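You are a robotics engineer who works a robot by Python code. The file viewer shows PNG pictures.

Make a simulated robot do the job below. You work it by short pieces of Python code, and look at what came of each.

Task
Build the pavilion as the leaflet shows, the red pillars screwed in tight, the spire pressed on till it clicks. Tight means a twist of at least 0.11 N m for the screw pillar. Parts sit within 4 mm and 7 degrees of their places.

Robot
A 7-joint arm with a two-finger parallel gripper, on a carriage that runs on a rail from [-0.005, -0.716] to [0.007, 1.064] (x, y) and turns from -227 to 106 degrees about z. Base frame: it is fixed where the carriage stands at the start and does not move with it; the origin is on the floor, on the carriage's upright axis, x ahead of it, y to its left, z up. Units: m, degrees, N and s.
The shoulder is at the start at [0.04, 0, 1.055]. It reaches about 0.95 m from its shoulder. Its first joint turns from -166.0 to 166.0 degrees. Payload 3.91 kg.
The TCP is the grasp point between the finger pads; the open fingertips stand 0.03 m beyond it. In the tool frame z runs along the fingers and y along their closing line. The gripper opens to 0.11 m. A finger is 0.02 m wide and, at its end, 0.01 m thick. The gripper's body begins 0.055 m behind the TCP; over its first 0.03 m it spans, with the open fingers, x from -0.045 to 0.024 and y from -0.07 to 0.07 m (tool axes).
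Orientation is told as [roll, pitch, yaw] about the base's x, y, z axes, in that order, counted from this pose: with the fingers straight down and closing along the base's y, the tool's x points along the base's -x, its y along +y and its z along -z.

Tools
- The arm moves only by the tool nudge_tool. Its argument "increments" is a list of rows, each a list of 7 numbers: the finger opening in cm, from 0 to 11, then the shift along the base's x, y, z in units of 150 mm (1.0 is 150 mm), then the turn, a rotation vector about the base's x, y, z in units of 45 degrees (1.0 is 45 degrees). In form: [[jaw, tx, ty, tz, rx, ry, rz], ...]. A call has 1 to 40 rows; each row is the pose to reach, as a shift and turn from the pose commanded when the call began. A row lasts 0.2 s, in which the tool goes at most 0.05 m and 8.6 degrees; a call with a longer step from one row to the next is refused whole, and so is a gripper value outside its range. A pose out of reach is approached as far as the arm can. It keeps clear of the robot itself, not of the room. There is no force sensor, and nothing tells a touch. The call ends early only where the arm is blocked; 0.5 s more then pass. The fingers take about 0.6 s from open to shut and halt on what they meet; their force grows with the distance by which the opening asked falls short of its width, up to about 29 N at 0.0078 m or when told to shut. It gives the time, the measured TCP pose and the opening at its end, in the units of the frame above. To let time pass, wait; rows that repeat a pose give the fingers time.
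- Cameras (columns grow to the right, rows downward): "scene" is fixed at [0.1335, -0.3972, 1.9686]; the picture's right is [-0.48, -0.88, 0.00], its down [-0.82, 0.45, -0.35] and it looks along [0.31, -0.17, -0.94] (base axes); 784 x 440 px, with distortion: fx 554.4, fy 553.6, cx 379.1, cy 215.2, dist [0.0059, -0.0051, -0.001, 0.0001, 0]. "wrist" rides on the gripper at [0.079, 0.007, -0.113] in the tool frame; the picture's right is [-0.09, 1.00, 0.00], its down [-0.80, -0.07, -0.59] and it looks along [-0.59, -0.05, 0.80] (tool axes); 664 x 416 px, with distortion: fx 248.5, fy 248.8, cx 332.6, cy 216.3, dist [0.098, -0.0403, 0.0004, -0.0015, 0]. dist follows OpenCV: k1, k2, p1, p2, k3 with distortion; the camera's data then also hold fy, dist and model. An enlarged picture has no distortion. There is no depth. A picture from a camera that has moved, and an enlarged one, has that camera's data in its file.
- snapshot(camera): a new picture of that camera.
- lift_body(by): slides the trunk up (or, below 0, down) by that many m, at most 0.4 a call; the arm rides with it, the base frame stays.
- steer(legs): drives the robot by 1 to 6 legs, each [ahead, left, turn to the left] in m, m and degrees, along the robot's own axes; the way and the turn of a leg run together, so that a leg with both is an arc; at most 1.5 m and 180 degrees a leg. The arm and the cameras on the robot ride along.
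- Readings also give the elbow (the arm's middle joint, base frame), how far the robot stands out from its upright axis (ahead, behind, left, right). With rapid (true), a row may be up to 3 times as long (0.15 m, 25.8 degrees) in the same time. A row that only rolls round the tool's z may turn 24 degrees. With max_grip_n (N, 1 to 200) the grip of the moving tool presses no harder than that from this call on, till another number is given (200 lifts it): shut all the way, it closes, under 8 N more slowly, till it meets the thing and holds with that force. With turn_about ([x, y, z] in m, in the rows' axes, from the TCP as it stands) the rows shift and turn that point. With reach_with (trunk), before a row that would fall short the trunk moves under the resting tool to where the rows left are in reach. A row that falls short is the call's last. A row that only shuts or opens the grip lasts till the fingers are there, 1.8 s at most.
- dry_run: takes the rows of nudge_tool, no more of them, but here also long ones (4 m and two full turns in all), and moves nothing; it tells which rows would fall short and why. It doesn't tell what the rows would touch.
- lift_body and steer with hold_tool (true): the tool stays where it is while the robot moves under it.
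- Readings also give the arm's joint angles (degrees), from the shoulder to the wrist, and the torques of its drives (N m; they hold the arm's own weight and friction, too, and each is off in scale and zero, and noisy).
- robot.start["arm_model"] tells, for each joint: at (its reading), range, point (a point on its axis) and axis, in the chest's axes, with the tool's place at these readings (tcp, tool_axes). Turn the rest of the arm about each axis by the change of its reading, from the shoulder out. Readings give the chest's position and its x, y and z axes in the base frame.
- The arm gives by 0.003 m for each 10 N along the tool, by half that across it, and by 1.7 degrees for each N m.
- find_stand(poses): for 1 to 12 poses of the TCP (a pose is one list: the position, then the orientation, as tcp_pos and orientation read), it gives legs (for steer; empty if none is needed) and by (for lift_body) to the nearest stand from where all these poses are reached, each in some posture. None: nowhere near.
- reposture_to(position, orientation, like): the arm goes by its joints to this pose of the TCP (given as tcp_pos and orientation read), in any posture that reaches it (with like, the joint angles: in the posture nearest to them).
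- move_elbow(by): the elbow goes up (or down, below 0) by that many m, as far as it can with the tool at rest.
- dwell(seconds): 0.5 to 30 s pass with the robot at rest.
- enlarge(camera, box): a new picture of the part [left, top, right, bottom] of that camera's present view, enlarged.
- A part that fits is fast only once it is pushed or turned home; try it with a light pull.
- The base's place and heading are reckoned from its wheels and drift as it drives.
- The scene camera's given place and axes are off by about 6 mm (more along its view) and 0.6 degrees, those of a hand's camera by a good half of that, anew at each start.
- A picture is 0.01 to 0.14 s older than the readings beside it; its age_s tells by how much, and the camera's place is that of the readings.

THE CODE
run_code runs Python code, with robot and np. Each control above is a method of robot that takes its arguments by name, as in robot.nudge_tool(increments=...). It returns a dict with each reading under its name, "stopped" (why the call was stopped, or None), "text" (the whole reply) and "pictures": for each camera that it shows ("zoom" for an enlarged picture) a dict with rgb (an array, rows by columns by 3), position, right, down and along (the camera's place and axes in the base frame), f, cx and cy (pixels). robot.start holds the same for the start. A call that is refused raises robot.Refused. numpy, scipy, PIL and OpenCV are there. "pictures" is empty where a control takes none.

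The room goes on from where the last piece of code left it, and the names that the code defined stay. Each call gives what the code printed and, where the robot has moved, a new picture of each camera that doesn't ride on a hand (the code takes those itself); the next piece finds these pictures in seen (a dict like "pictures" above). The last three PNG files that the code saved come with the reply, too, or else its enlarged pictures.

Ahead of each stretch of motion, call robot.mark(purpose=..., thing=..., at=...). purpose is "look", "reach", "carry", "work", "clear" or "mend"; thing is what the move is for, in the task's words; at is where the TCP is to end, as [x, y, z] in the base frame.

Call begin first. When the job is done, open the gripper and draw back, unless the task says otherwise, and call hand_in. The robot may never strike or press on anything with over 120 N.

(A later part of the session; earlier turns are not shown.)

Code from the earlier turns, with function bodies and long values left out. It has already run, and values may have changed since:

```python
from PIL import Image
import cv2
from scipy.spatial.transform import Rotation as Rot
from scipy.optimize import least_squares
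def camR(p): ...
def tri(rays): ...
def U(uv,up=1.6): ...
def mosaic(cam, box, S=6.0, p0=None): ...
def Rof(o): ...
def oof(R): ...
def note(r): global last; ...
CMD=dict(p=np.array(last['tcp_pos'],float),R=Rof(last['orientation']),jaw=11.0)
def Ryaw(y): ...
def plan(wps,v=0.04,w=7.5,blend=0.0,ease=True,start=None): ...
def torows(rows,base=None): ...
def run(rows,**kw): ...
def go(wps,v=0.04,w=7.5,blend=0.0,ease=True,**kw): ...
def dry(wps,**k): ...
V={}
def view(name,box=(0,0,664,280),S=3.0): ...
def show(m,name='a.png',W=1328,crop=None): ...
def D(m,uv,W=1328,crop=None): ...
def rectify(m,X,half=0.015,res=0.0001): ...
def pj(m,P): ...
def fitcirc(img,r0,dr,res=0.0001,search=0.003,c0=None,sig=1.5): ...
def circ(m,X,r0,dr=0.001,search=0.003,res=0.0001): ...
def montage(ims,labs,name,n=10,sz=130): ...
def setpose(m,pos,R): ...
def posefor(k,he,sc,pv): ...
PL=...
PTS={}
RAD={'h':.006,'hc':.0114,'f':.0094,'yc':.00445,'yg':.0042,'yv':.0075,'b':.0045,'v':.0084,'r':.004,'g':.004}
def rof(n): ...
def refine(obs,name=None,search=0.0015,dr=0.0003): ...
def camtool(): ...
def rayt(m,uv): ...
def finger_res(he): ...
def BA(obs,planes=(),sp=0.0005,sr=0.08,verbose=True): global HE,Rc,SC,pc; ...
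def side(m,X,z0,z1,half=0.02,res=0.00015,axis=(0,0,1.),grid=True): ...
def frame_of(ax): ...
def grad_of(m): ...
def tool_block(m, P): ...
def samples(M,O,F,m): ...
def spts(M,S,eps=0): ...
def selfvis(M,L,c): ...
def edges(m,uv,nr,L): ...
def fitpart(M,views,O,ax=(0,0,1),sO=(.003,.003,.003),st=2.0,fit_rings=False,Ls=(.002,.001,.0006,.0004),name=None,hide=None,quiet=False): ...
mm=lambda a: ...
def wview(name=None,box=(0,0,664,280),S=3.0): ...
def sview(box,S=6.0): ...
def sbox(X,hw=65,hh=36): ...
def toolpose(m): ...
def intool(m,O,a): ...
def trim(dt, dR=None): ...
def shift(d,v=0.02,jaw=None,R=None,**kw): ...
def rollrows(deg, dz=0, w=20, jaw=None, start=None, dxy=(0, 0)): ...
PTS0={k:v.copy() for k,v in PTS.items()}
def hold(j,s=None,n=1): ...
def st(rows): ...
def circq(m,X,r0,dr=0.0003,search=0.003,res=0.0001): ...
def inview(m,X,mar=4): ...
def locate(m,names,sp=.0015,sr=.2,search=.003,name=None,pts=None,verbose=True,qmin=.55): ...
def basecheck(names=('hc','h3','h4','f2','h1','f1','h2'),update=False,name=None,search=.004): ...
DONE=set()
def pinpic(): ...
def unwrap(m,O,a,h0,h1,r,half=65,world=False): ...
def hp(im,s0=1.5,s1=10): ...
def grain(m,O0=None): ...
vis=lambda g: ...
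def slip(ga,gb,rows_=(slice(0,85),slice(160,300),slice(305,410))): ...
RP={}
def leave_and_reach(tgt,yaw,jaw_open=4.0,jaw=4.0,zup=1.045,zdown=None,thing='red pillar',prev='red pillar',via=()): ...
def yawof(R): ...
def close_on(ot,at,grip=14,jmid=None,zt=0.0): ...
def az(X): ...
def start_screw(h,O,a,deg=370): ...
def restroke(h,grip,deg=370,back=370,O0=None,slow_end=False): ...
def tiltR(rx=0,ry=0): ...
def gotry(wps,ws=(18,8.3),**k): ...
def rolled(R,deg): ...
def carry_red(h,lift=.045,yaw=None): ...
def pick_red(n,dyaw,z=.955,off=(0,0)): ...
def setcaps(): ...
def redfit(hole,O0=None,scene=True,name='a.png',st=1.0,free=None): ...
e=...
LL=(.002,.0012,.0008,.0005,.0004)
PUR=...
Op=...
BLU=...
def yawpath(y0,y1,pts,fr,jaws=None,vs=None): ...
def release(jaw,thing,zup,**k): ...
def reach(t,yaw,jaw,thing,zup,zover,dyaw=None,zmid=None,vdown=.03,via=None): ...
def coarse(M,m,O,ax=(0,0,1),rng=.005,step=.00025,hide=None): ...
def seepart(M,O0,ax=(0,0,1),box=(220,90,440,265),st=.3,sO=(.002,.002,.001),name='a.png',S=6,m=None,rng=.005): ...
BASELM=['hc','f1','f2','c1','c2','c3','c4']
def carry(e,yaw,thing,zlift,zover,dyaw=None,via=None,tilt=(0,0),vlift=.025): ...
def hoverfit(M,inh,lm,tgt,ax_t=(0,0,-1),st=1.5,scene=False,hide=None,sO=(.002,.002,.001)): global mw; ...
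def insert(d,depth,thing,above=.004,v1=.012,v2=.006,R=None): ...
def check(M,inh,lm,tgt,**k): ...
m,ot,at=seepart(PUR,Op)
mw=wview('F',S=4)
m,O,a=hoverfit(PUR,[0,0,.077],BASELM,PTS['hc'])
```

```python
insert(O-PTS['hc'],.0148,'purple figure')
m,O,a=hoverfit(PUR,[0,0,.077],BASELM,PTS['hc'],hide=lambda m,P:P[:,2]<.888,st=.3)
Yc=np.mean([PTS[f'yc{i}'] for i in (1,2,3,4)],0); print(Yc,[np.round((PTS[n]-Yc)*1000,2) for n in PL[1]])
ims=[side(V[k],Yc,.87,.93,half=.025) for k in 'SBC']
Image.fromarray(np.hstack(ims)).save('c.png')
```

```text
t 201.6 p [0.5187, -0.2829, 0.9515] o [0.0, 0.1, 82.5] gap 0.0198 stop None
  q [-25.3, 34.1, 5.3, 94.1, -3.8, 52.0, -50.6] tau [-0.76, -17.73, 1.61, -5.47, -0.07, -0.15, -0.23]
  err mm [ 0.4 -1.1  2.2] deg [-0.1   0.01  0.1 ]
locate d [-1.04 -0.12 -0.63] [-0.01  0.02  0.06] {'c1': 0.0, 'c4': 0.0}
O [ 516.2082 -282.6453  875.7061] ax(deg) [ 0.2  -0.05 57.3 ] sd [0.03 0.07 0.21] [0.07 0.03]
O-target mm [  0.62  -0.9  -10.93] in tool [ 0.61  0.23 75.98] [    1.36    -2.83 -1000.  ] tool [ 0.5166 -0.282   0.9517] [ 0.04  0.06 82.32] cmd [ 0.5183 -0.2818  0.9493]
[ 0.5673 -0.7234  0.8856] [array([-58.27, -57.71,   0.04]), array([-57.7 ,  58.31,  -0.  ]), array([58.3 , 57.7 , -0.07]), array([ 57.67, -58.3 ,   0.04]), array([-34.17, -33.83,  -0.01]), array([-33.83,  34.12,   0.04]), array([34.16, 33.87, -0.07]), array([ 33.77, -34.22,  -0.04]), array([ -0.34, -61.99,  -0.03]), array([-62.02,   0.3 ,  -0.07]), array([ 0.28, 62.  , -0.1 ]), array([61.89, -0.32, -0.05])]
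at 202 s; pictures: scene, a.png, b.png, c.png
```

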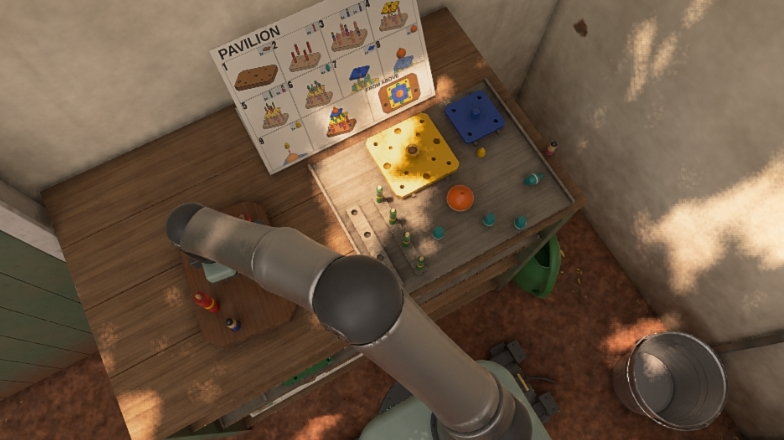

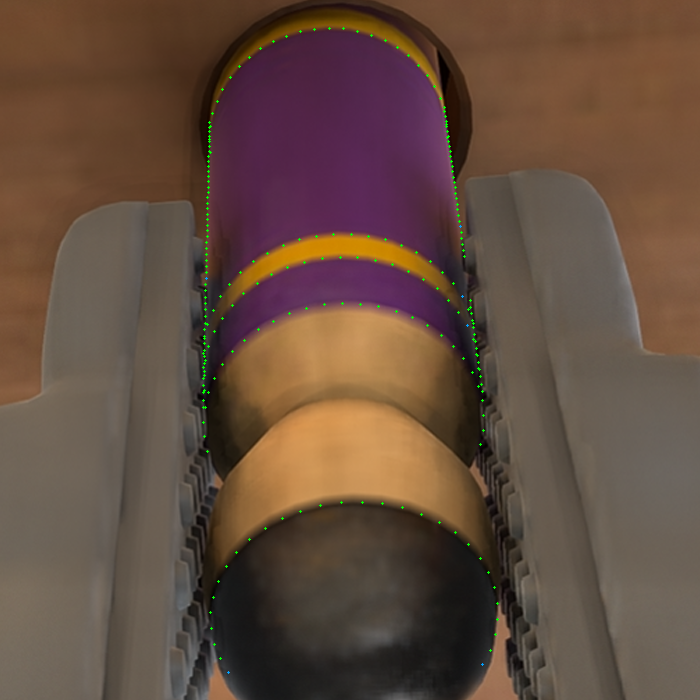

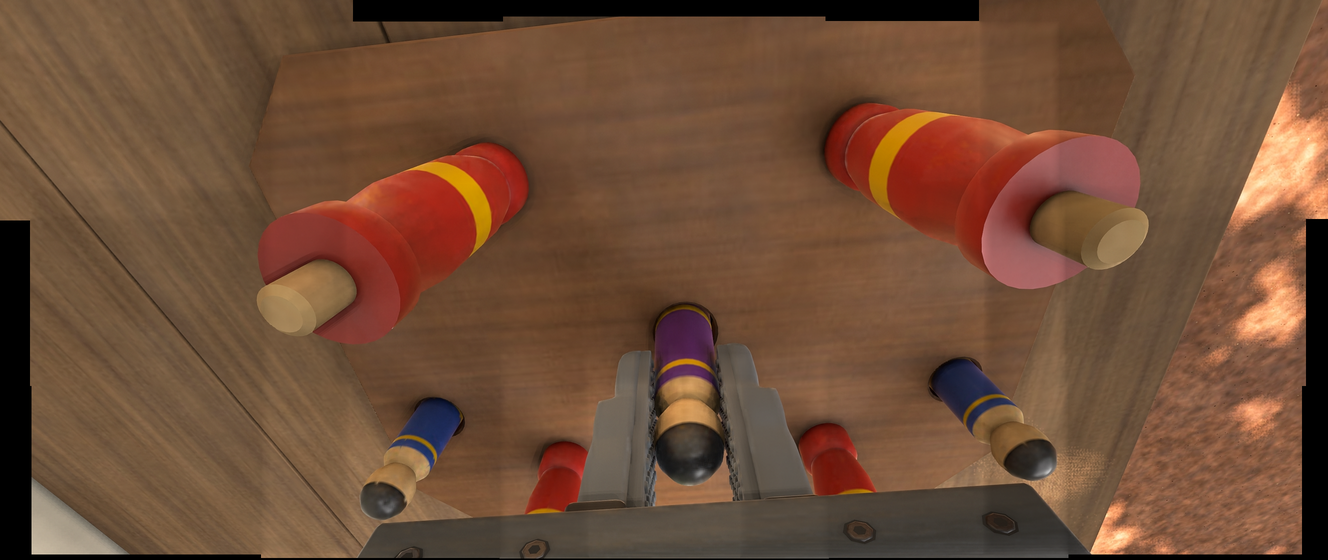

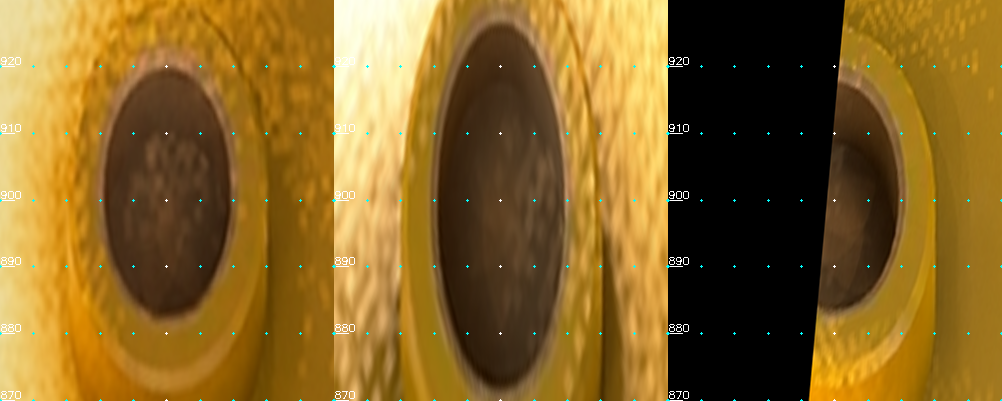

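```python
def holedepth(m,X,r_,ds=np.arange(.005,.02,.00025)):
    f=grad_of(m); u=(X-m['position'])[:2]; ph=np.arctan2(u[1],u[0]); th=ph+np.linspace(-.35,.35,15); v=[]
    for d in ds:
        uv=pj(m,X-[0,0,d]+r_*np.stack([np.cos(th),np.sin(th),0*th],-1)).astype(np.float32); v.append(cv2.remap(f,uv[None,:,0],uv[None,:,1],cv2.INTER_LINEAR)[0].mean())
    g=np.abs(np.gradient(np.array(v))); return round(ds[g.argmax()]*1000,2),round(float(g.max()),4)
for n in ['hc','f1','f2','h1']:
    print(n,[(k,holedepth(V[k],PTS0[n],rof(n)+.0001)) for k in 'SC'])
for n in ['yv1','yv2','yv3','yv4','yg1','yg2','yg3','yc1','yc3']:
    print(n,[(k,holedepth(V[k],PTS0[n],rof(n),np.arange(.003,.014,.00025))) for k in 'SBC' if inview(V[k],PTS0[n])])
HUB=dict(prof=mm([(0,15),(15,15),(15.5,14)]),rings=mm([(14.5,9.5),(15.5,10.5),(14.5,15),(1,15)]),sil=mm([(2,14,15,15)]))
O_,a_,Mh=fitpart(HUB,[V['S'],V['B'],V['C']],Yc,sO=(.0003,.0003,.00005),st=.05,fit_rings=True,name='a.png',Ls=LL)
```

```text
hc [('S', (np.float64(13.0), 0.0095)), ('C', (np.float64(13.0), 0.0556))]
f1 [('S', (np.float64(13.0), 0.0095)), ('C', (np.float64(18.25), 0.1423))]
f2 [('S', (np.float64(12.75), 0.0111)), ('C', (np.float64(14.5), 0.1415))]
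h1 [('S', (np.float64(5.75), 0.0142)), ('C', (np.float64(15.75), 0.1498))]
yv1 [('S', (np.float64(5.5), 0.0093)), ('B', (np.float64(3.0), 0.006))]
yv2 [('S', (np.float64(13.0), 0.0139)), ('B', (np.float64(3.0), 0.009)), ('C', (np.float64(8.75), 0.035))]
yv3 [('S', (np.float64(8.5), 0.0603)), ('B', (np.float64(13.25), 0.1076)), ('C', (np.float64(12.25), 0.0366))]
yv4 [('S', (np.float64(8.75), 0.0729)), ('B', (np.float64(12.25), 0.0793))]
yg1 [('S', (np.float64(3.5), 0.0115)), ('B', (np.float64(3.0), 0.0098)), ('C', (np.float64(12.5), 0.1571))]
yg2 [('S', (np.float64(8.75), 0.0069)), ('B', (np.float64(13.75), 0.0133)), ('C', (np.float64(13.75), 0.014))]
yg3 [('S', (np.float64(9.0), 0.0464)), ('B', (np.float64(13.75), 0.0834))]
yc1 [('S', (np.float64(12.0), 0.0497)), ('B', (np.float64(11.75), 0.0243)), ('C', (np.float64(11.5), 0.1991))]
yc3 [('S', (np.float64(11.75), 0.0365)), ('B', (np.float64(13.75), 0.0381))]
O [ 567.2618 -723.4313  885.5743] ax(deg) [-0.   0.  57.3] sd [0.03 0.03 0.05] [0.05 0.05]
[[14.5, 9.5], [15.94, 9.49], [15.89, 14.94], [0.89, 14.91]]
at 202 s; pictures: a.png
```

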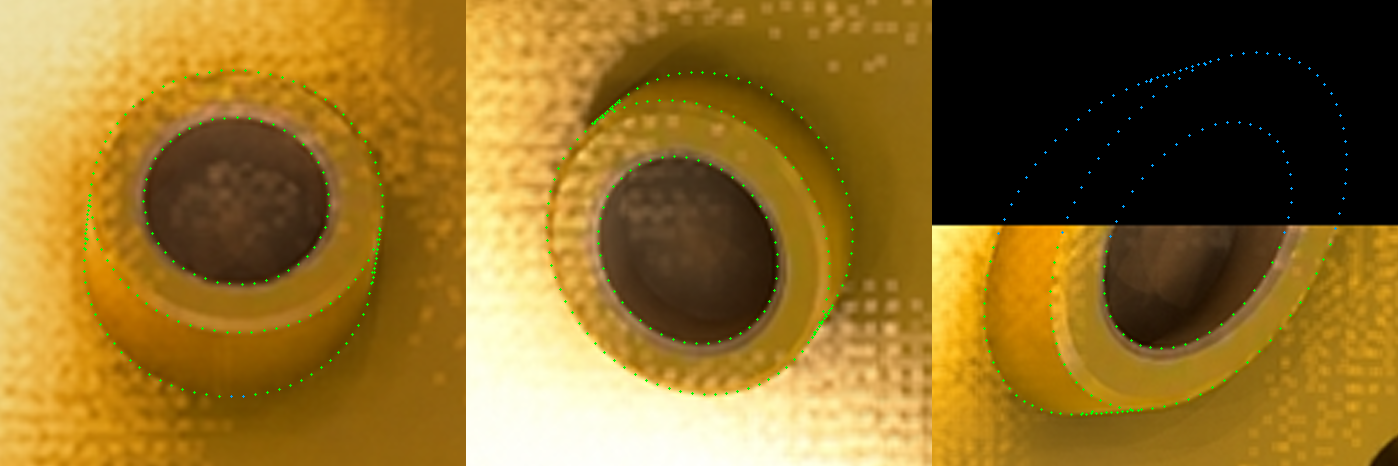

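```python
release(3.4,'purple figure',1.03)
m,O,a=hoverfit(PUR,[0.0005,0,.075],BASELM,PTS['hc'],hide=lambda m,P:P[:,2]<.888,st=1.5)
```

```text
t 202.2 p [0.5186, -0.283, 0.9482] o [0.0, 0.1, 82.5] gap 0.0336 stop None
  q [-25.3, 34.3, 5.3, 94.3, -3.9, 51.6, -50.6] tau [-1.05, -23.1, 1.68, -7.04, -0.11, -0.03, -0.2]
  err mm [ 0.3 -1.2 -1.1] deg [-0.1   0.01  0.1 ]
locate d [-1.24  0.02 -0.21] [-0.    0.04  0.04] {'c1': 0.0, 'c4': 0.0}
O [ 516.2617 -282.6804  875.5449] ax(deg) [-0.1  -0.21 57.3 ] sd [0.03 0.07 0.19] [0.06 0.03]
O-target mm [  0.67  -0.93 -11.09] in tool [ 0.36 -0.   72.49] [   5.92    1.63 -999.98] tool [ 0.5164 -0.2822  0.948 ] [ 0.02  0.11 82.29] cmd [ 0.5183 -0.2818  0.9493]
at 202 s; pictures: scene, c.png, a.png, b.png
```

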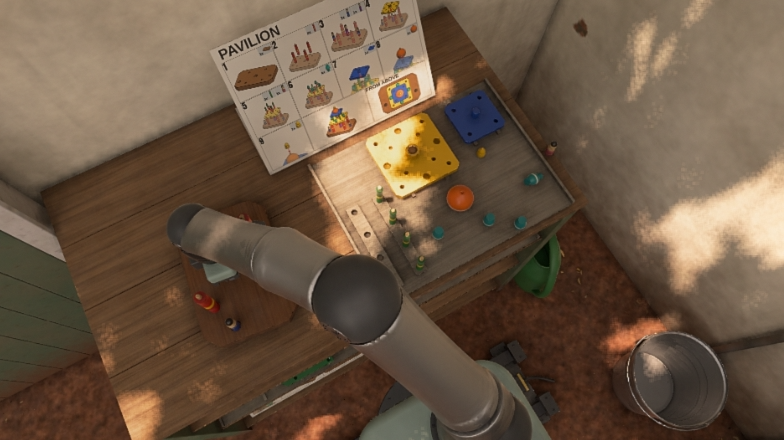

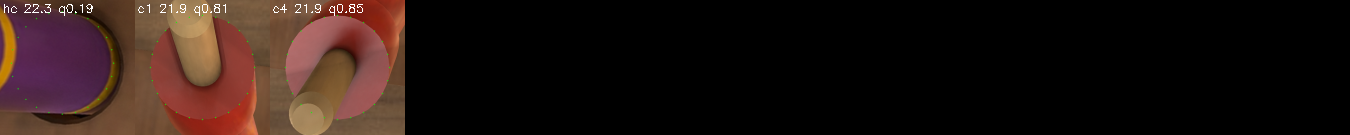

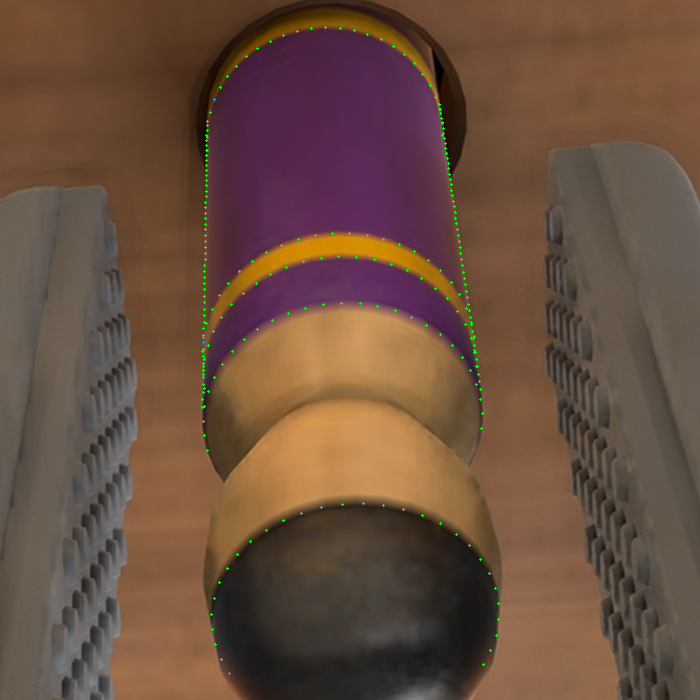

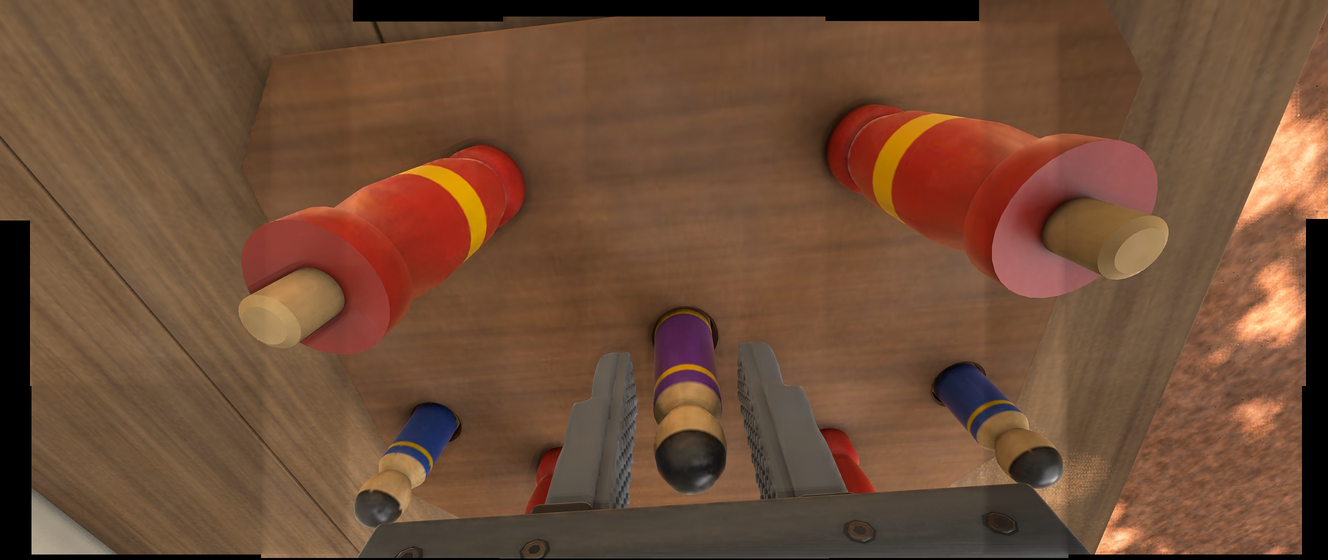

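```python
DONE.add('hc'); BASELM.remove('hc')
RAD['yh']=.0095; PTS['yh']=Yc+[0,0,.01594]
YL=PL[1]+['yh']
ang=np.degrees(np.mean([np.arctan2(*(PTS[n]-Yc)[1::-1])-np.radians(t) for n,t in (('yc3',45),('yc2',135),('yc4',-45),('yc1',-135))])); print('plate yaw',ang)
F=Rot.from_euler('z',ang,degrees=True).as_matrix(); YLOC={n:F.T@(PTS[n]-Yc) for n in YL}
reach(Yc+[0.001,0,.0009+.03+.004],90+ang,4.6,'yellow floor',1.035,.99,zmid=1.04,vdown=.02)
mw=wview('G',S=4); locate(mw,YL,name='c.png'); show(mw,'b.png')
p,R=toolpose(mw); print('tool-Yc',(p-Yc)*1000,oof(R))
ms=basecheck(('c1','c2','c3','c4'),update=False,name='a.png')
```

```text
plate yaw -0.2958054566562949
18 rows; every row is in reach
t 206.0 p [0.5672, -0.7237, 0.9202] o [0.0, -0.1, 89.7] gap 0.0456 stop None
  q [16.6, 37.9, -2.2, 92.7, 1.8, 49.4, -109.5] tau [-0.61, -20.51, 1.32, -6.31, -0.08, -0.17, -0.24]
  err mm [-1.1 -0.3 -0.3] deg [ 0.1 -0.  -0. ]
locate d [-0.61 -0.5   0.61] [0.01 0.12 0.12] {'yc1': 0.03, 'yc4': 0.05, 'yg1': 0.02, 'yg4': 0.05, 'yv1': 0.02, 'yv2': 0.02, 'yv4': 0.07, 'yh': 0.02}
tool-Yc [-0.0089 -0.9146 35.0841] [ 0.1195 -0.0357 89.621 ]
c1 [-0.01  0.03]; c2 [0.02 0.1 ]; c3 [0.01 0.03]; c4 [ 0.04 -0.01]; 
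turn 0.02 centre shift [0.02 0.04] res 0.05
at 206 s; pictures: scene, c.png, b.png, a.png
```

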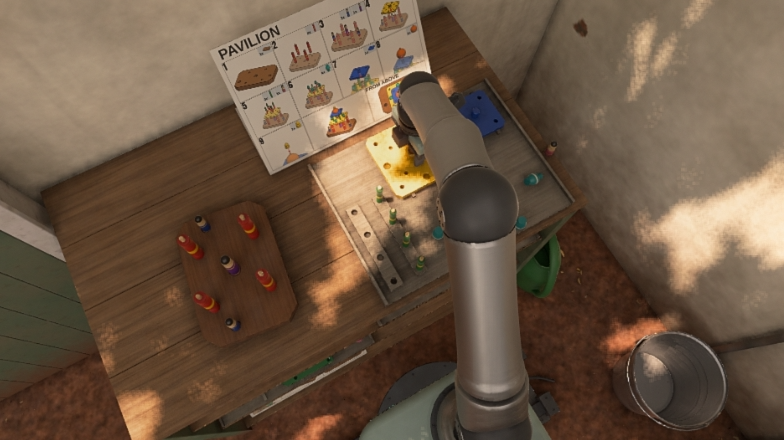

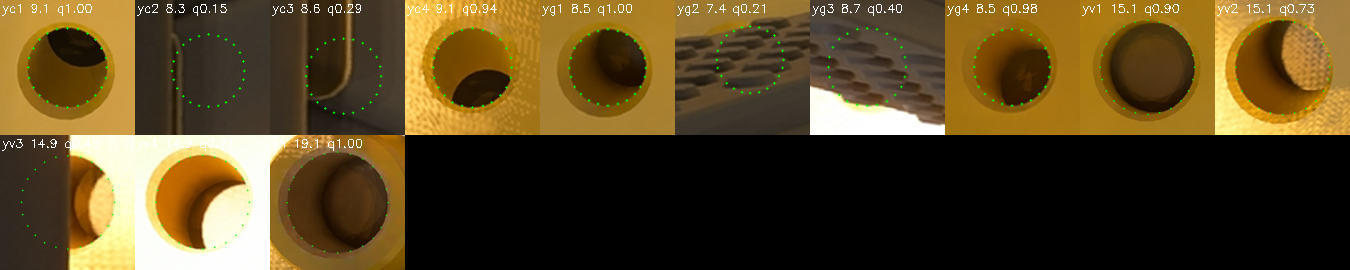

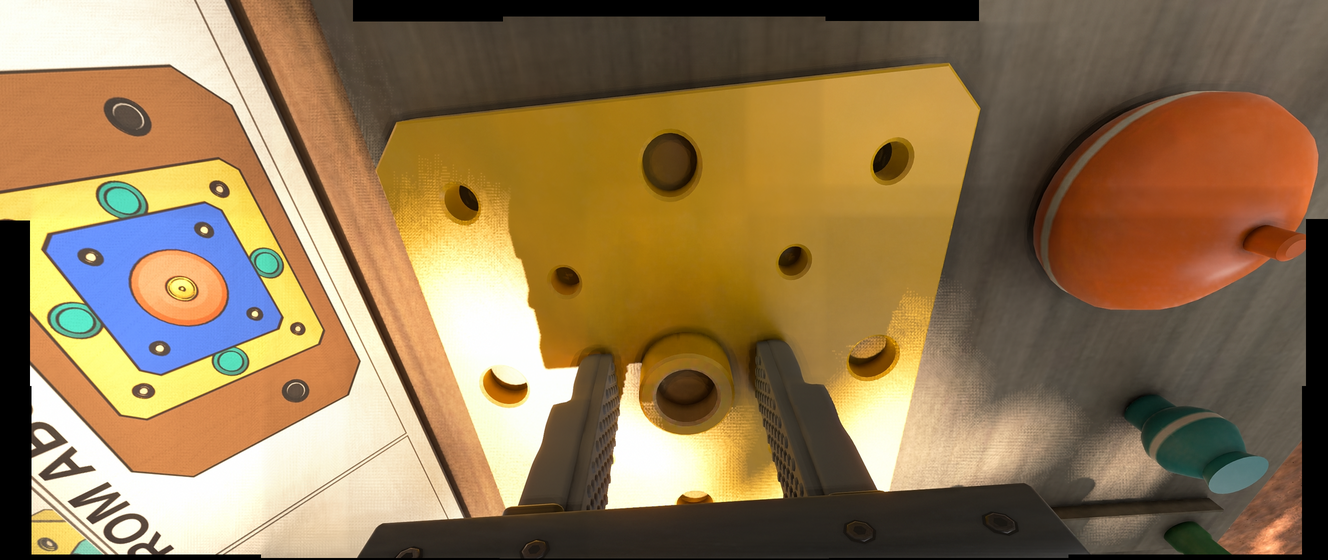

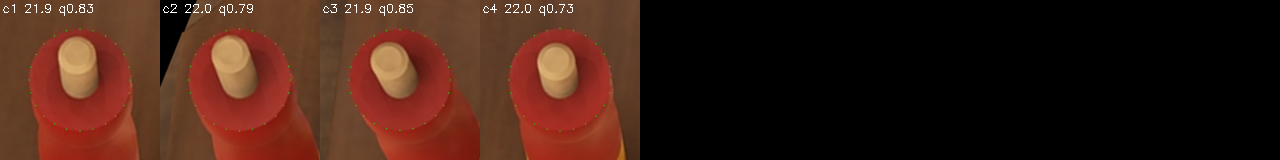

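```python
p=CMD['p']+[0,.0009,-.0024]
run([(p,CMD['R'],3.8),(p,CMD['R'],0.0)],max_grip_n=29)
CC=np.mean([PTS[f'c{i}'] for i in (1,2,3,4)],0)
bang=np.degrees(np.mean([(np.arctan2(*(PTS[n]-CC)[1::-1])-np.radians(t)+np.pi)%(2*np.pi)-np.pi for n,t in (('c2',45),('c3',135),('c1',-45),('c4',-135))])); print(CC,bang)
# plate's lip plane is 11.8 mm above its underside; TCP 32.7 above the lip plane
e=CC+[0.0012,-.0003,.013+.0118+.0327+.009]
carry(e,180+bang,'yellow floor',1.04,1.075,vlift=.03)
def plate_in_tool(LOC,guess_p,guess_R,names,m=None,name='c.png'):
    # pose of a held plate in the tool frame, from its holes in the wrist view
    m=m or wview(box=(0,0,664,280),S=4); p,R=toolpose(m); pos0,Rcam0=np.array(m['position']),camR(m)
    pts={n:p+R@(guess_p+guess_R@LOC[n]) for n in names}
    locate(m,names,sp=.004,sr=2.0,pts=pts,name=name,search=.003)
    p2,R2=toolpose(m); setpose(m,pos0,Rcam0)
    return R2.T@(p+R@guess_p-p2),R2.T@R@guess_R,m
gR=Rof([0,0,90+ang]).T@F
pp,pR,mw=plate_in_tool(YLOC,np.array([0,0,.0327]),gR,['yc1','yc4','yg1','yg4','yv1','yv2','yv4','yh'])
print('plate in tool',pp*1000,np.degrees(Rot.from_matrix(pR@gR.T).as_rotvec())); show(mw,'b.png')
ms=sview([170,200,300,340]); show(ms,'a.png',W=900)
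```

```text
t 206.8 p [0.5676, -0.7237, 0.9205] o [-0.2, -0.1, 89.6] gap 0.0295 stop stopped in row 2: the arm was blocked; the commanded pose is now the measured one
  q [16.7, 37.9, -2.1, 92.7, 1.9, 49.4, -109.6] tau [-0.53, -23.41, 0.88, -7.01, -0.01, -0.1, -0.26]
  err mm [-0.7 -1.2  2.4] deg [ 0.1 -0.2 -0.1]
time: 206.8
tcp_pos: [0.5676, -0.7237, 0.9205]
orientation: [-0.2, -0.1, 89.6]
finger_gap: 0.0295
joint angles: [16.7, 37.9, -2.1, 92.7, 1.9, 49.4, -109.6]
joint torques: [-0.53, -23.41, 0.88, -7.01, -0.01, -0.1, -0.26]
elbow: [0.2869, -0.6255, 1.3311]
joints allow a turn about the tool's z of: [320.0, -100.0]
trunk travel left (down, up): [-0.5, 0.09]
robot x, y, heading: [-0.0017, -0.5452, 0.0]
stands out: [0.629, 0.209, 1.821, 0.379]
chest position: [-0.0033, -0.5475, 1.0554]
chest axes: [[1.0, -0.0048, 0.0001], [0.0048, 1.0, 0.0], [-0.0001, 0.0, 1.0]]
stopped in row 2: the arm was blocked; the commanded pose is now the measured one
Traceback (most recent call last):
  File "code68", line 3, in <module>
    run([(p,CMD['R'],3.8),(p,CMD['R'],0.0)],max_grip_n=29)
    ~~~^^^^^^^^^^^^^^^^^^^^^^^^^^^^^^^^^^^^^^^^^^^^^^^^^^^
  File "code11", line 47, in run
    print(r['text']); raise RuntimeError('stopped/short')
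                      ^^^^^^^^^^^^^^^^^^^^^^^^^^^^^^^^^^^
RuntimeError: stopped/short
at 207 s; pictures: scene
```

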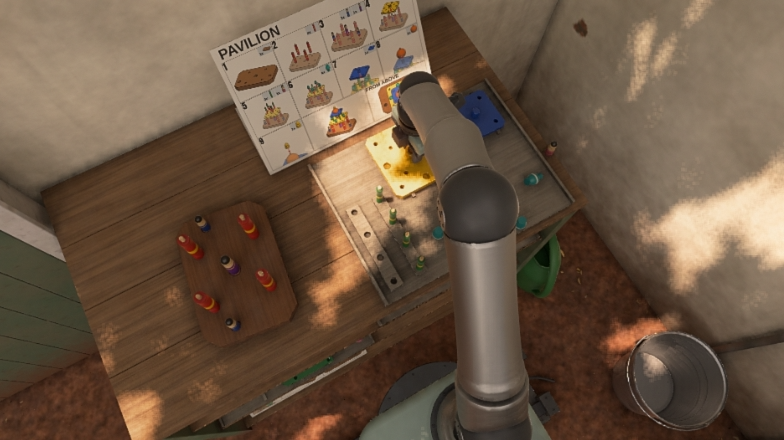

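```python
CMD.update(p=np.array(last['tcp_pos']),R=Rof(last['orientation']),jaw=0.0)
mw=wview(S=4); locate(mw,YL,name='c.png'); show(mw,'b.png')
p,R=toolpose(mw); print('tool-Yc',(p-Yc)*1000,oof(R))
ms=sview(sbox(Yc,65,50))
for n in ['yc1','yc2','yc3','yv2','yv3']:
    Y,r_,vis,q=circq(ms,PTS[n],rof(n)); print(n,np.round((Y-PTS[n])*1000,2),q)
mz=wview(box=(275,150,405,230),S=6); show(mz,'a.png',W=1200)
```

```text
locate d [-1.18 -0.7   0.41] [0.04 0.08 0.04] {'yc1': 0.03, 'yc2': 0.09, 'yc4': 0.06, 'yg1': 0.01, 'yg4': 0.04, 'yv1': 0.02, 'yv2': 0.05, 'yv4': 0.09, 'yh': 0.02}
tool-Yc [-0.0064 -0.9814 35.2941] [-0.0353 -0.1014 89.5742]
yc1 [-1.11  0.98  0.  ] 0.0
yc2 [0.45 0.04 0.  ] 1.0
yc3 [0.22 0.18 0.  ] 1.0
yv2 [0.34 0.16 0.  ] 0.625
yv3 [0.24 0.13 0.  ] 0.8333333333333334
at 207 s; pictures: c.png, b.png, a.png
```

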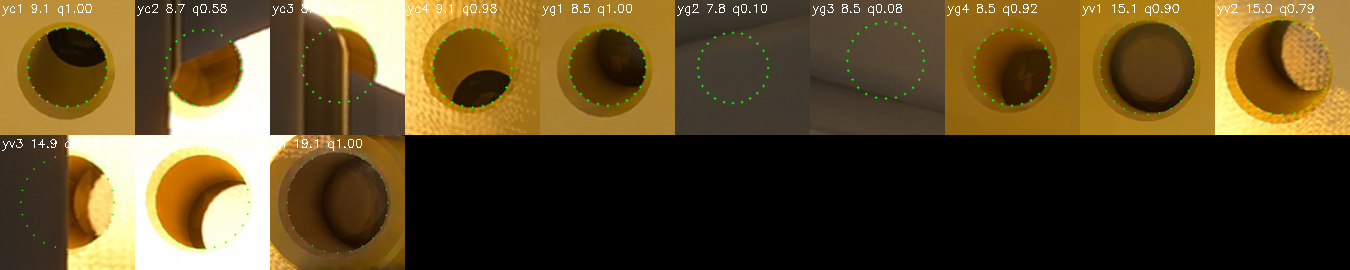

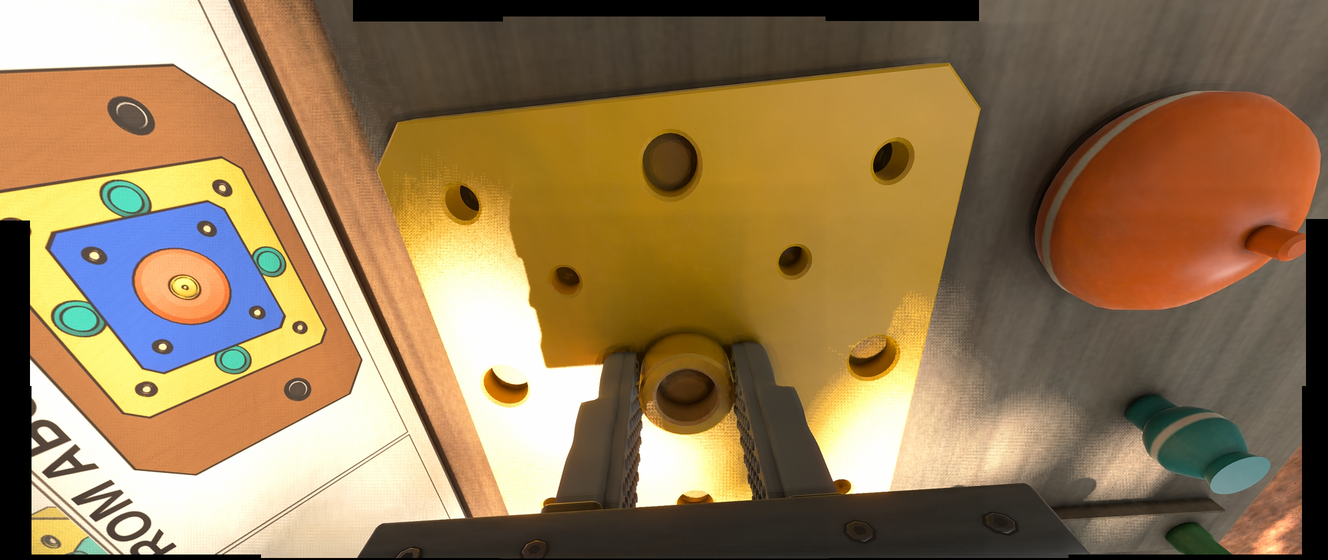

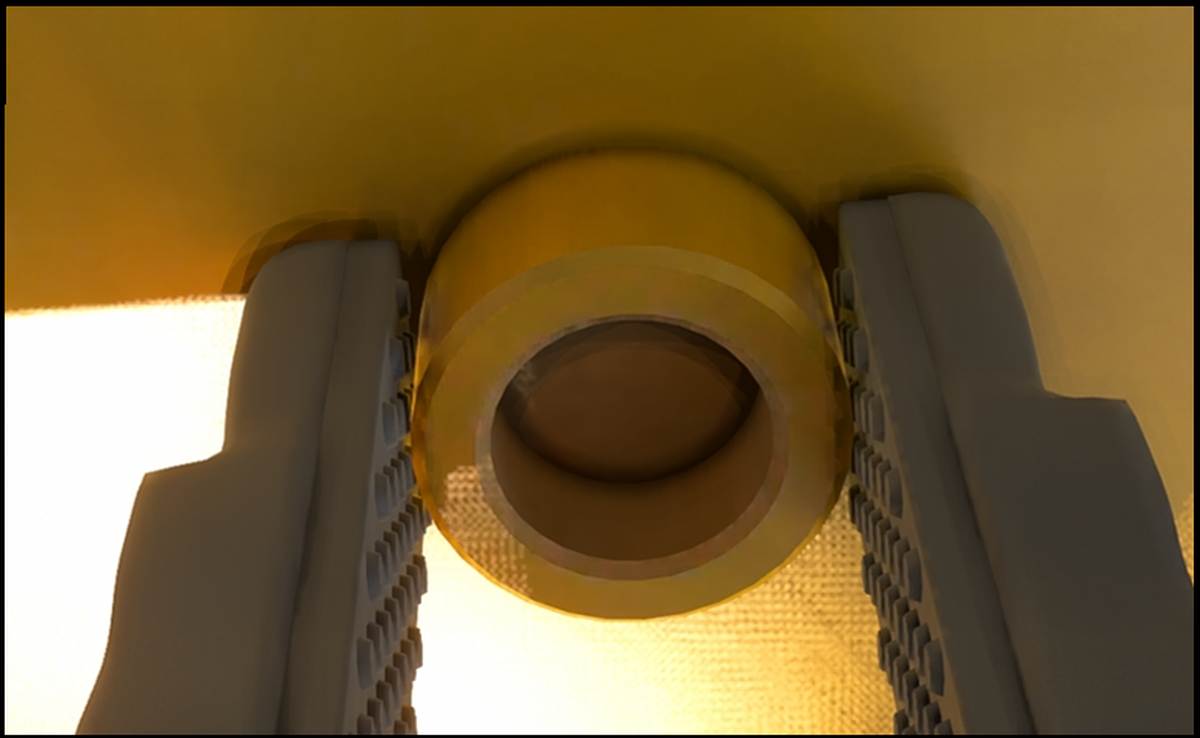

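```python
TIP=.0343
CC=np.mean([PTS[f'c{i}'] for i in (1,2,3,4)],0)
bang=np.degrees(np.mean([(np.arctan2(*(PTS[n]-CC)[1::-1])-np.radians(t)+np.pi)%(2*np.pi)-np.pi for n,t in (('c2',45),('c3',135),('c1',-45),('c4',-135))])); print(CC,bang)
e=CC+[0.0018,-.0003,.013+.0118+.0353+.009]
carry(e,180+bang,'yellow floor',1.04,1.078,vlift=.03)
def plate_in_tool(LOC,guess_p,guess_R,names,m=None,name='c.png'):
    # pose of a held plate in the tool frame, from its holes in the wrist view
    m=m or wview(box=(0,0,664,280),S=4); p,R=toolpose(m); pos0,Rcam0=np.array(m['position']),camR(m)
    pts={n:p+R@(guess_p+guess_R@LOC[n]) for n in names}
    locate(m,names,sp=.004,sr=2.0,pts=pts,name=name,search=.003)
    p2,R2=toolpose(m); setpose(m,pos0,Rcam0)
    return R2.T@(p+R@guess_p-p2),R2.T@R@guess_R,m
gR=Rof([0,0,90+ang]).T@F
pp,pR,mw=plate_in_tool(YLOC,np.array([-.001,0,.0353]),gR,['yc1','yc4','yg1','yg4','yv1','yv2','yv4','yh'])
print('plate in tool',pp*1000,np.degrees(Rot.from_matrix(pR@gR.T).as_rotvec())); show(mw,'b.png')
ms=sview([150,190,300,345]); show(ms,'a.png',W=900)
```

```text
[ 0.5156 -0.2817  0.9836] -7.626532326961382
18 rows; every row is in reach
t 210.9 p [0.5164, -0.2811, 1.0529] o [-0.1, 0.1, 172.3] gap 0.0295 stop None
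  q [-12.9, 28.5, 22.6, 88.0, -11.5, 65.6, -134.7] tau [-0.75, -22.76, 3.58, -8.37, -0.03, 0.02, -0.21]
  err mm [-1.   0.9  0.2] deg [ 0.09 -0.11 -0.07]
locate d [ 0.01 -0.16 -0.08] [ 0.01  0.04 -0.1 ] {'yc1': 0.02, 'yc4': 0.06, 'yg1': 0.02, 'yg4': 0.06, 'yv1': 0.02, 'yv2': 0.01, 'yv4': 0.06, 'yh': 0.01}
plate in tool [-0.9272  0.0077 35.2792] [-0.0079  0.0419 -0.1008]
at 211 s; pictures: scene, c.png, b.png, a.png
```

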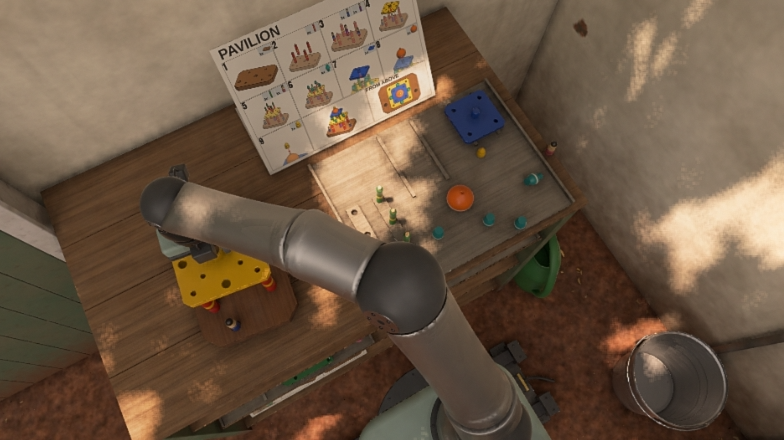

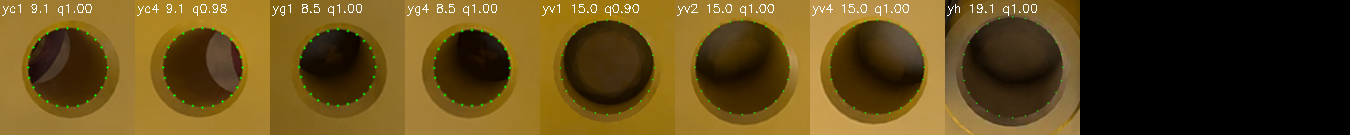

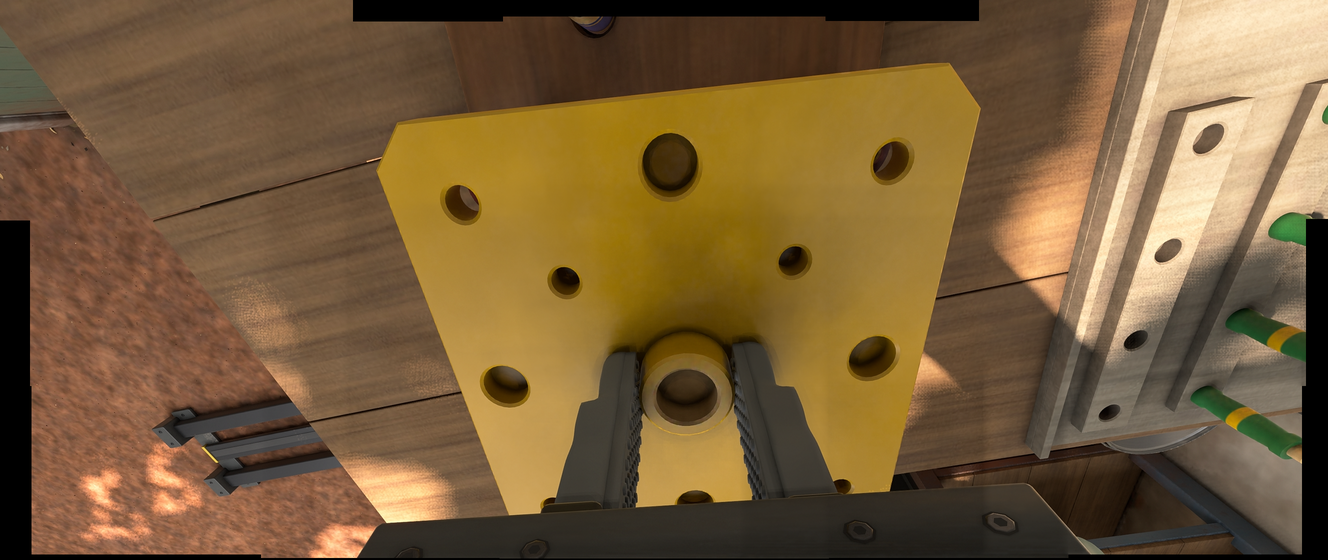

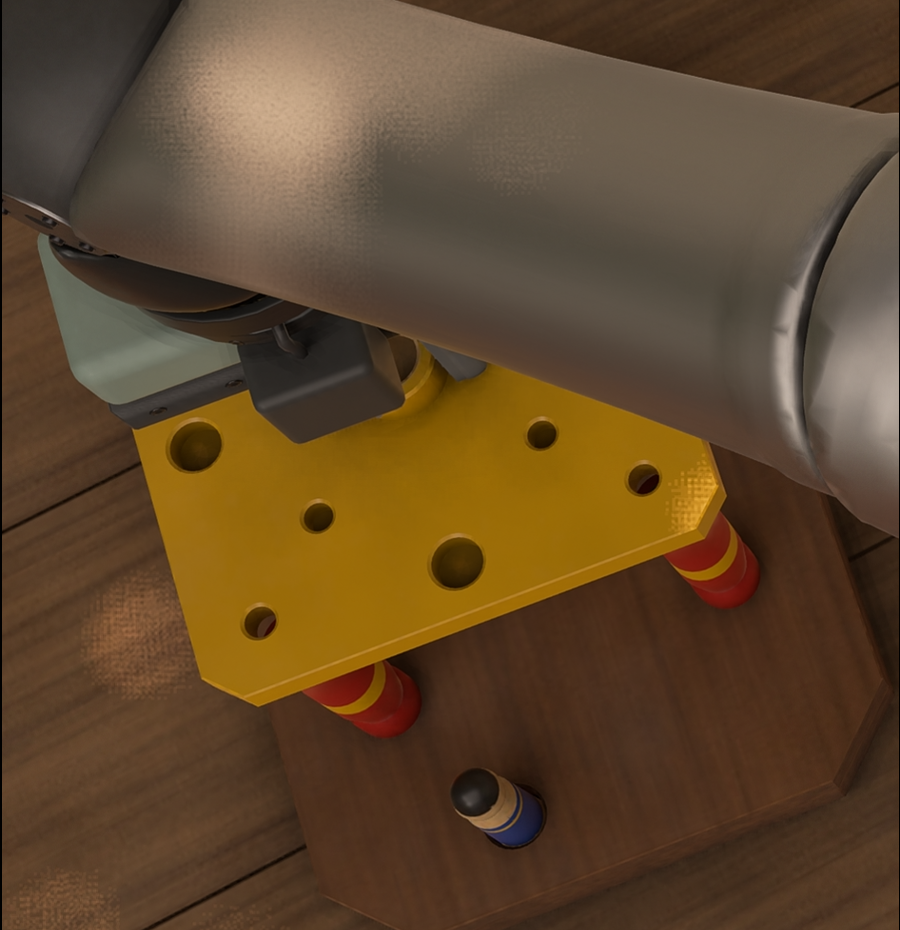

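```python
def plate_scene(LOC,p0,R0p,ms,sp=(.003,.003,.001),stilt=.2,name='c.png',search=.004,qmin=.6):
    x=np.zeros(6)
    for it in range(2):
        p=p0+x[:3]; R=Rot.from_rotvec(x[3:]).as_matrix()@R0p; ob=[];ims=[];labs=[]
        for n,L in LOC.items():
            X=p+R@L
            if not inview(ms,X): continue
            Y,rr,vis,q=circq(ms,X,rof(n),search=search if it==0 else .001); ims.append(vis); labs.append(f'{n} {rr*2000:.1f} q{q:.2f}')
            if q>qmin and abs(rr-rof(n))<.0004: ob.append((L,pj(ms,Y)[0],n))
        def res(x,raw=False):
            p=p0+x[:3]; R=Rot.from_rotvec(x[3:]).as_matrix()@R0p
            e=np.array([pj(ms,p+R@L)[0]-uv for L,uv,n in ob])*1.05/ms['f']
            if raw: return e
            u=e.ravel()/.00005
            return np.concatenate([x[:3]/np.array(sp),x[3:5]/np.radians(stilt),x[5:]/np.radians(2),u/np.sqrt(1+(u/3)**2)**.5])
        s=least_squares(res,x,x_scale=1e-3); x=s.x
    montage(ims,labs,name,n=10,sz=135); sd=np.sqrt(np.diag(np.linalg.inv(s.jac.T@s.jac)))
    print('d',np.round(x[:3]*1000,2),np.round(np.degrees(x[3:]),2),'sd',np.round(sd[:3]*1000,2),{n:round(float(np.hypot(*e))*1000,2) for (_,_,n),e in zip(ob,res(x,True))})
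    return p0+x[:3],Rot.from_rotvec(x[3:]).as_matrix()@R0p
def plate_vs_pins(P,Rp,LOC,holes,pins):
    H=np.array([P+Rp@LOC[n] for n in holes]); T=np.array([PTS[n] for n in pins]); idx=[np.linalg.norm(T[:,:2]-h[:2],axis=1).argmin() for h in H]; T=T[idx]
    d=H-T; c=T.mean(0); th=np.mean([np.cross((t-c)[:2],(h-H.mean(0))[:2])/((t-c)[:2]**2).sum() for t,h in zip(T,H)])
    print('hole-pin mm',np.round(d*1000,2).tolist(),'mean',np.round(d.mean(0)*1000,2),'yaw',round(np.degrees(th),2)); return d.mean(0),th
p,R=toolpose(mw); P,Rp=plate_scene(YLOC,p+R@pp,R@pR,ms)
d,th=plate_vs_pins(P,Rp,YLOC,['yc1','yc2','yc3','yc4'],['c1','c2','c3','c4'])
# cross-check with the rack's holes in the wrist view
for i in (1,2,3,4): PTS[f'k{i}']=np.array([*( {1:[.5112,-.5511]}.get(i,RP.get(f'r{i}',[0,0])[:2]) ),.8765])
for i in (1,2,3,4):
    Y,rr,vis,q=circq(mw,PTS[f'k{i}'],.006,dr=.001,search=.004); print(i,np.round((Y-PTS[f'k{i}'])*1000,1),round(rr*2000,1),q)
```

```text
d [-0.08  0.32 -0.  ] [0.1  0.1  0.05] sd [0.18 0.08 0.5 ] {'yc2': 0.04, 'yc3': 0.02, 'yg2': 0.08, 'yg3': 0.05, 'yv3': 0.04, 'yv4': 0.03}
hole-pin mm [[0.63, 1.12, 32.65], [0.5, 1.02, 32.39], [0.44, 1.09, 32.77], [0.56, 1.17, 33.12]] mean [ 0.53  1.1  32.73] yaw 0.04
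1 [1.2 1.4 0. ] 13.0 1.0
2 [1.6 1.4 0. ] 12.9 1.0
3 [1.9 1.4 0. ] 12.8 0.9375
4 [2.4 1.4 0. ] 12.7 0.7291666666666666
at 211 s; pictures: c.png
```

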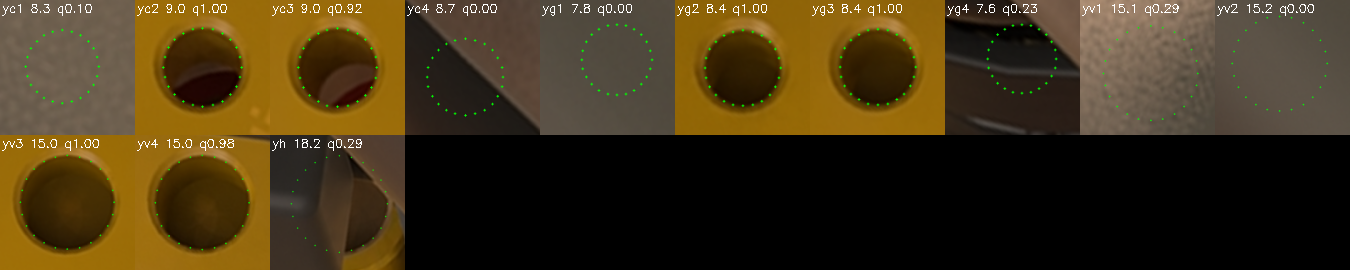

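```python
robot.mark(purpose='carry',thing='yellow floor',at=[float(CC[0]),float(CC[1]),1.031])
shift([-d[0],-d[1],-.006],v=.005)
def yplate():
    ms=sview([150,225,290,335]); m=wview(box=(300,150,380,200),S=6); p,R=toolpose(m)
    P,Rp=plate_scene(YLOC,p+R@pp,R@pR,ms); show(ms,'a.png',W=900)
    return plate_vs_pins(P,Rp,YLOC,['yc1','yc2','yc3','yc4'],['c1','c2','c3','c4'])+(P,Rp)
d,th,P,Rp=yplate()
```

```text
t 211.8 p [0.5162, -0.2851, 1.0482] o [-0.1, 0.1, 172.3] gap 0.0295 stop None
  q [-12.7, 28.6, 22.5, 88.7, -11.6, 64.8, -134.8] tau [-0.95, -21.71, 3.67, -8.99, -0.09, 0.01, -0.19]
  err mm [-0.7 -2.   1.5] deg [ 0.09 -0.11 -0.07]
d [ 0.99 -1.13 -0.19] [0.07 0.05 0.04] sd [0.18 0.08 0.5 ] {'yc2': 0.03, 'yc3': 0.02, 'yg2': 0.06, 'yg3': 0.04, 'yv3': 0.04, 'yv4': 0.03}
hole-pin mm [[0.7, -1.06, 27.39], [0.58, -1.09, 27.19], [0.59, -1.03, 27.7], [0.7, -1.02, 27.99]] mean [ 0.64 -1.05 27.57] yaw 0.01
at 212 s; pictures: scene, c.png, a.png
```

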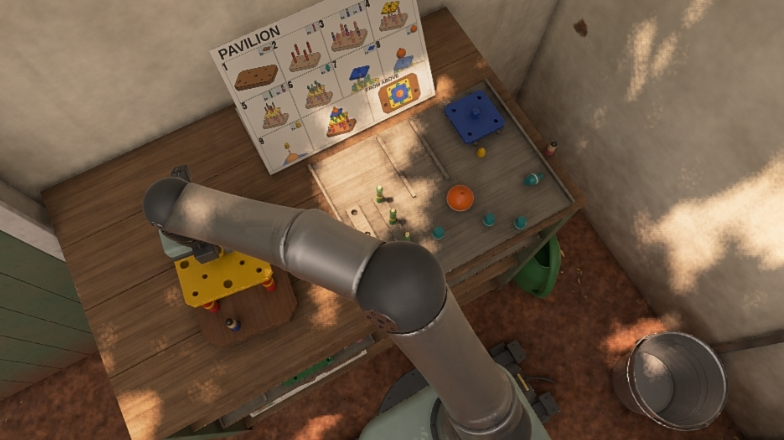

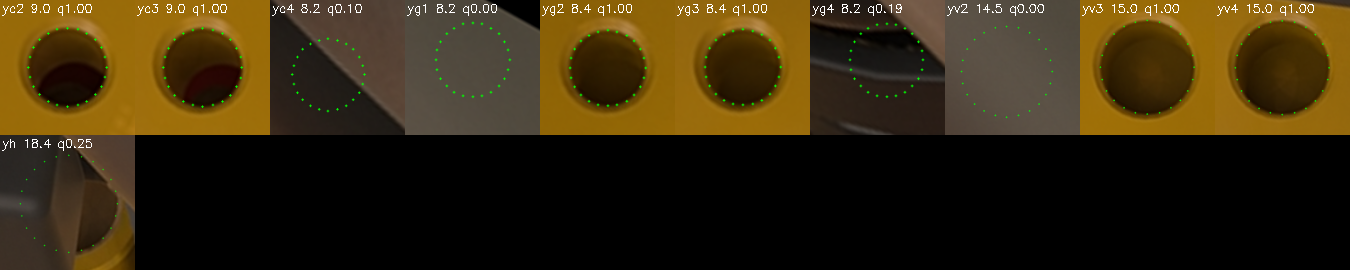

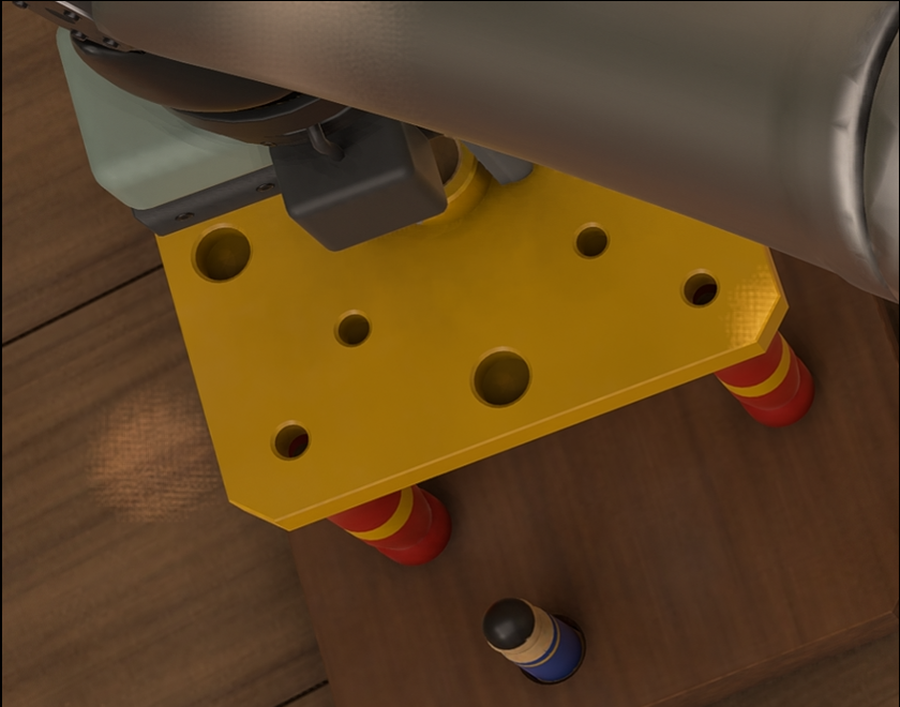

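```python
p=CMD['p']+[-.0004,.0006,0]
go([(p+[0,0,-.0015],None,0,.003),(p+[0,0,-.0165],None,0,.004)])
d,th,P,Rp=yplate()
```

```text
t 213.3 p [0.5171, -0.2829, 1.0319] o [-0.1, 0.1, 172.3] gap 0.0295 stop None
  q [-12.8, 29.5, 22.4, 89.9, -12.1, 62.8, -134.5] tau [-0.01, -19.43, 2.59, -6.68, -0.25, 0.46, -0.22]
  err mm [ 0.6 -0.4  1.7] deg [ 0.09 -0.11 -0.07]
d [ 0.48  1.73 -0.3 ] [0.06 0.01 0.08] sd [0.19 0.08 0.51] {'yc2': 0.03, 'yc3': 0.05, 'yg2': 0.07, 'yg3': 0.08, 'yv3': 0.06, 'yv4': 0.03}
hole-pin mm [[0.36, -0.6, 12.69], [0.24, -0.65, 12.66], [0.22, -0.59, 12.86], [0.34, -0.56, 12.99]] mean [ 0.29 -0.6  12.8 ] yaw 0.02
at 213 s; pictures: scene, c.png, a.png
```

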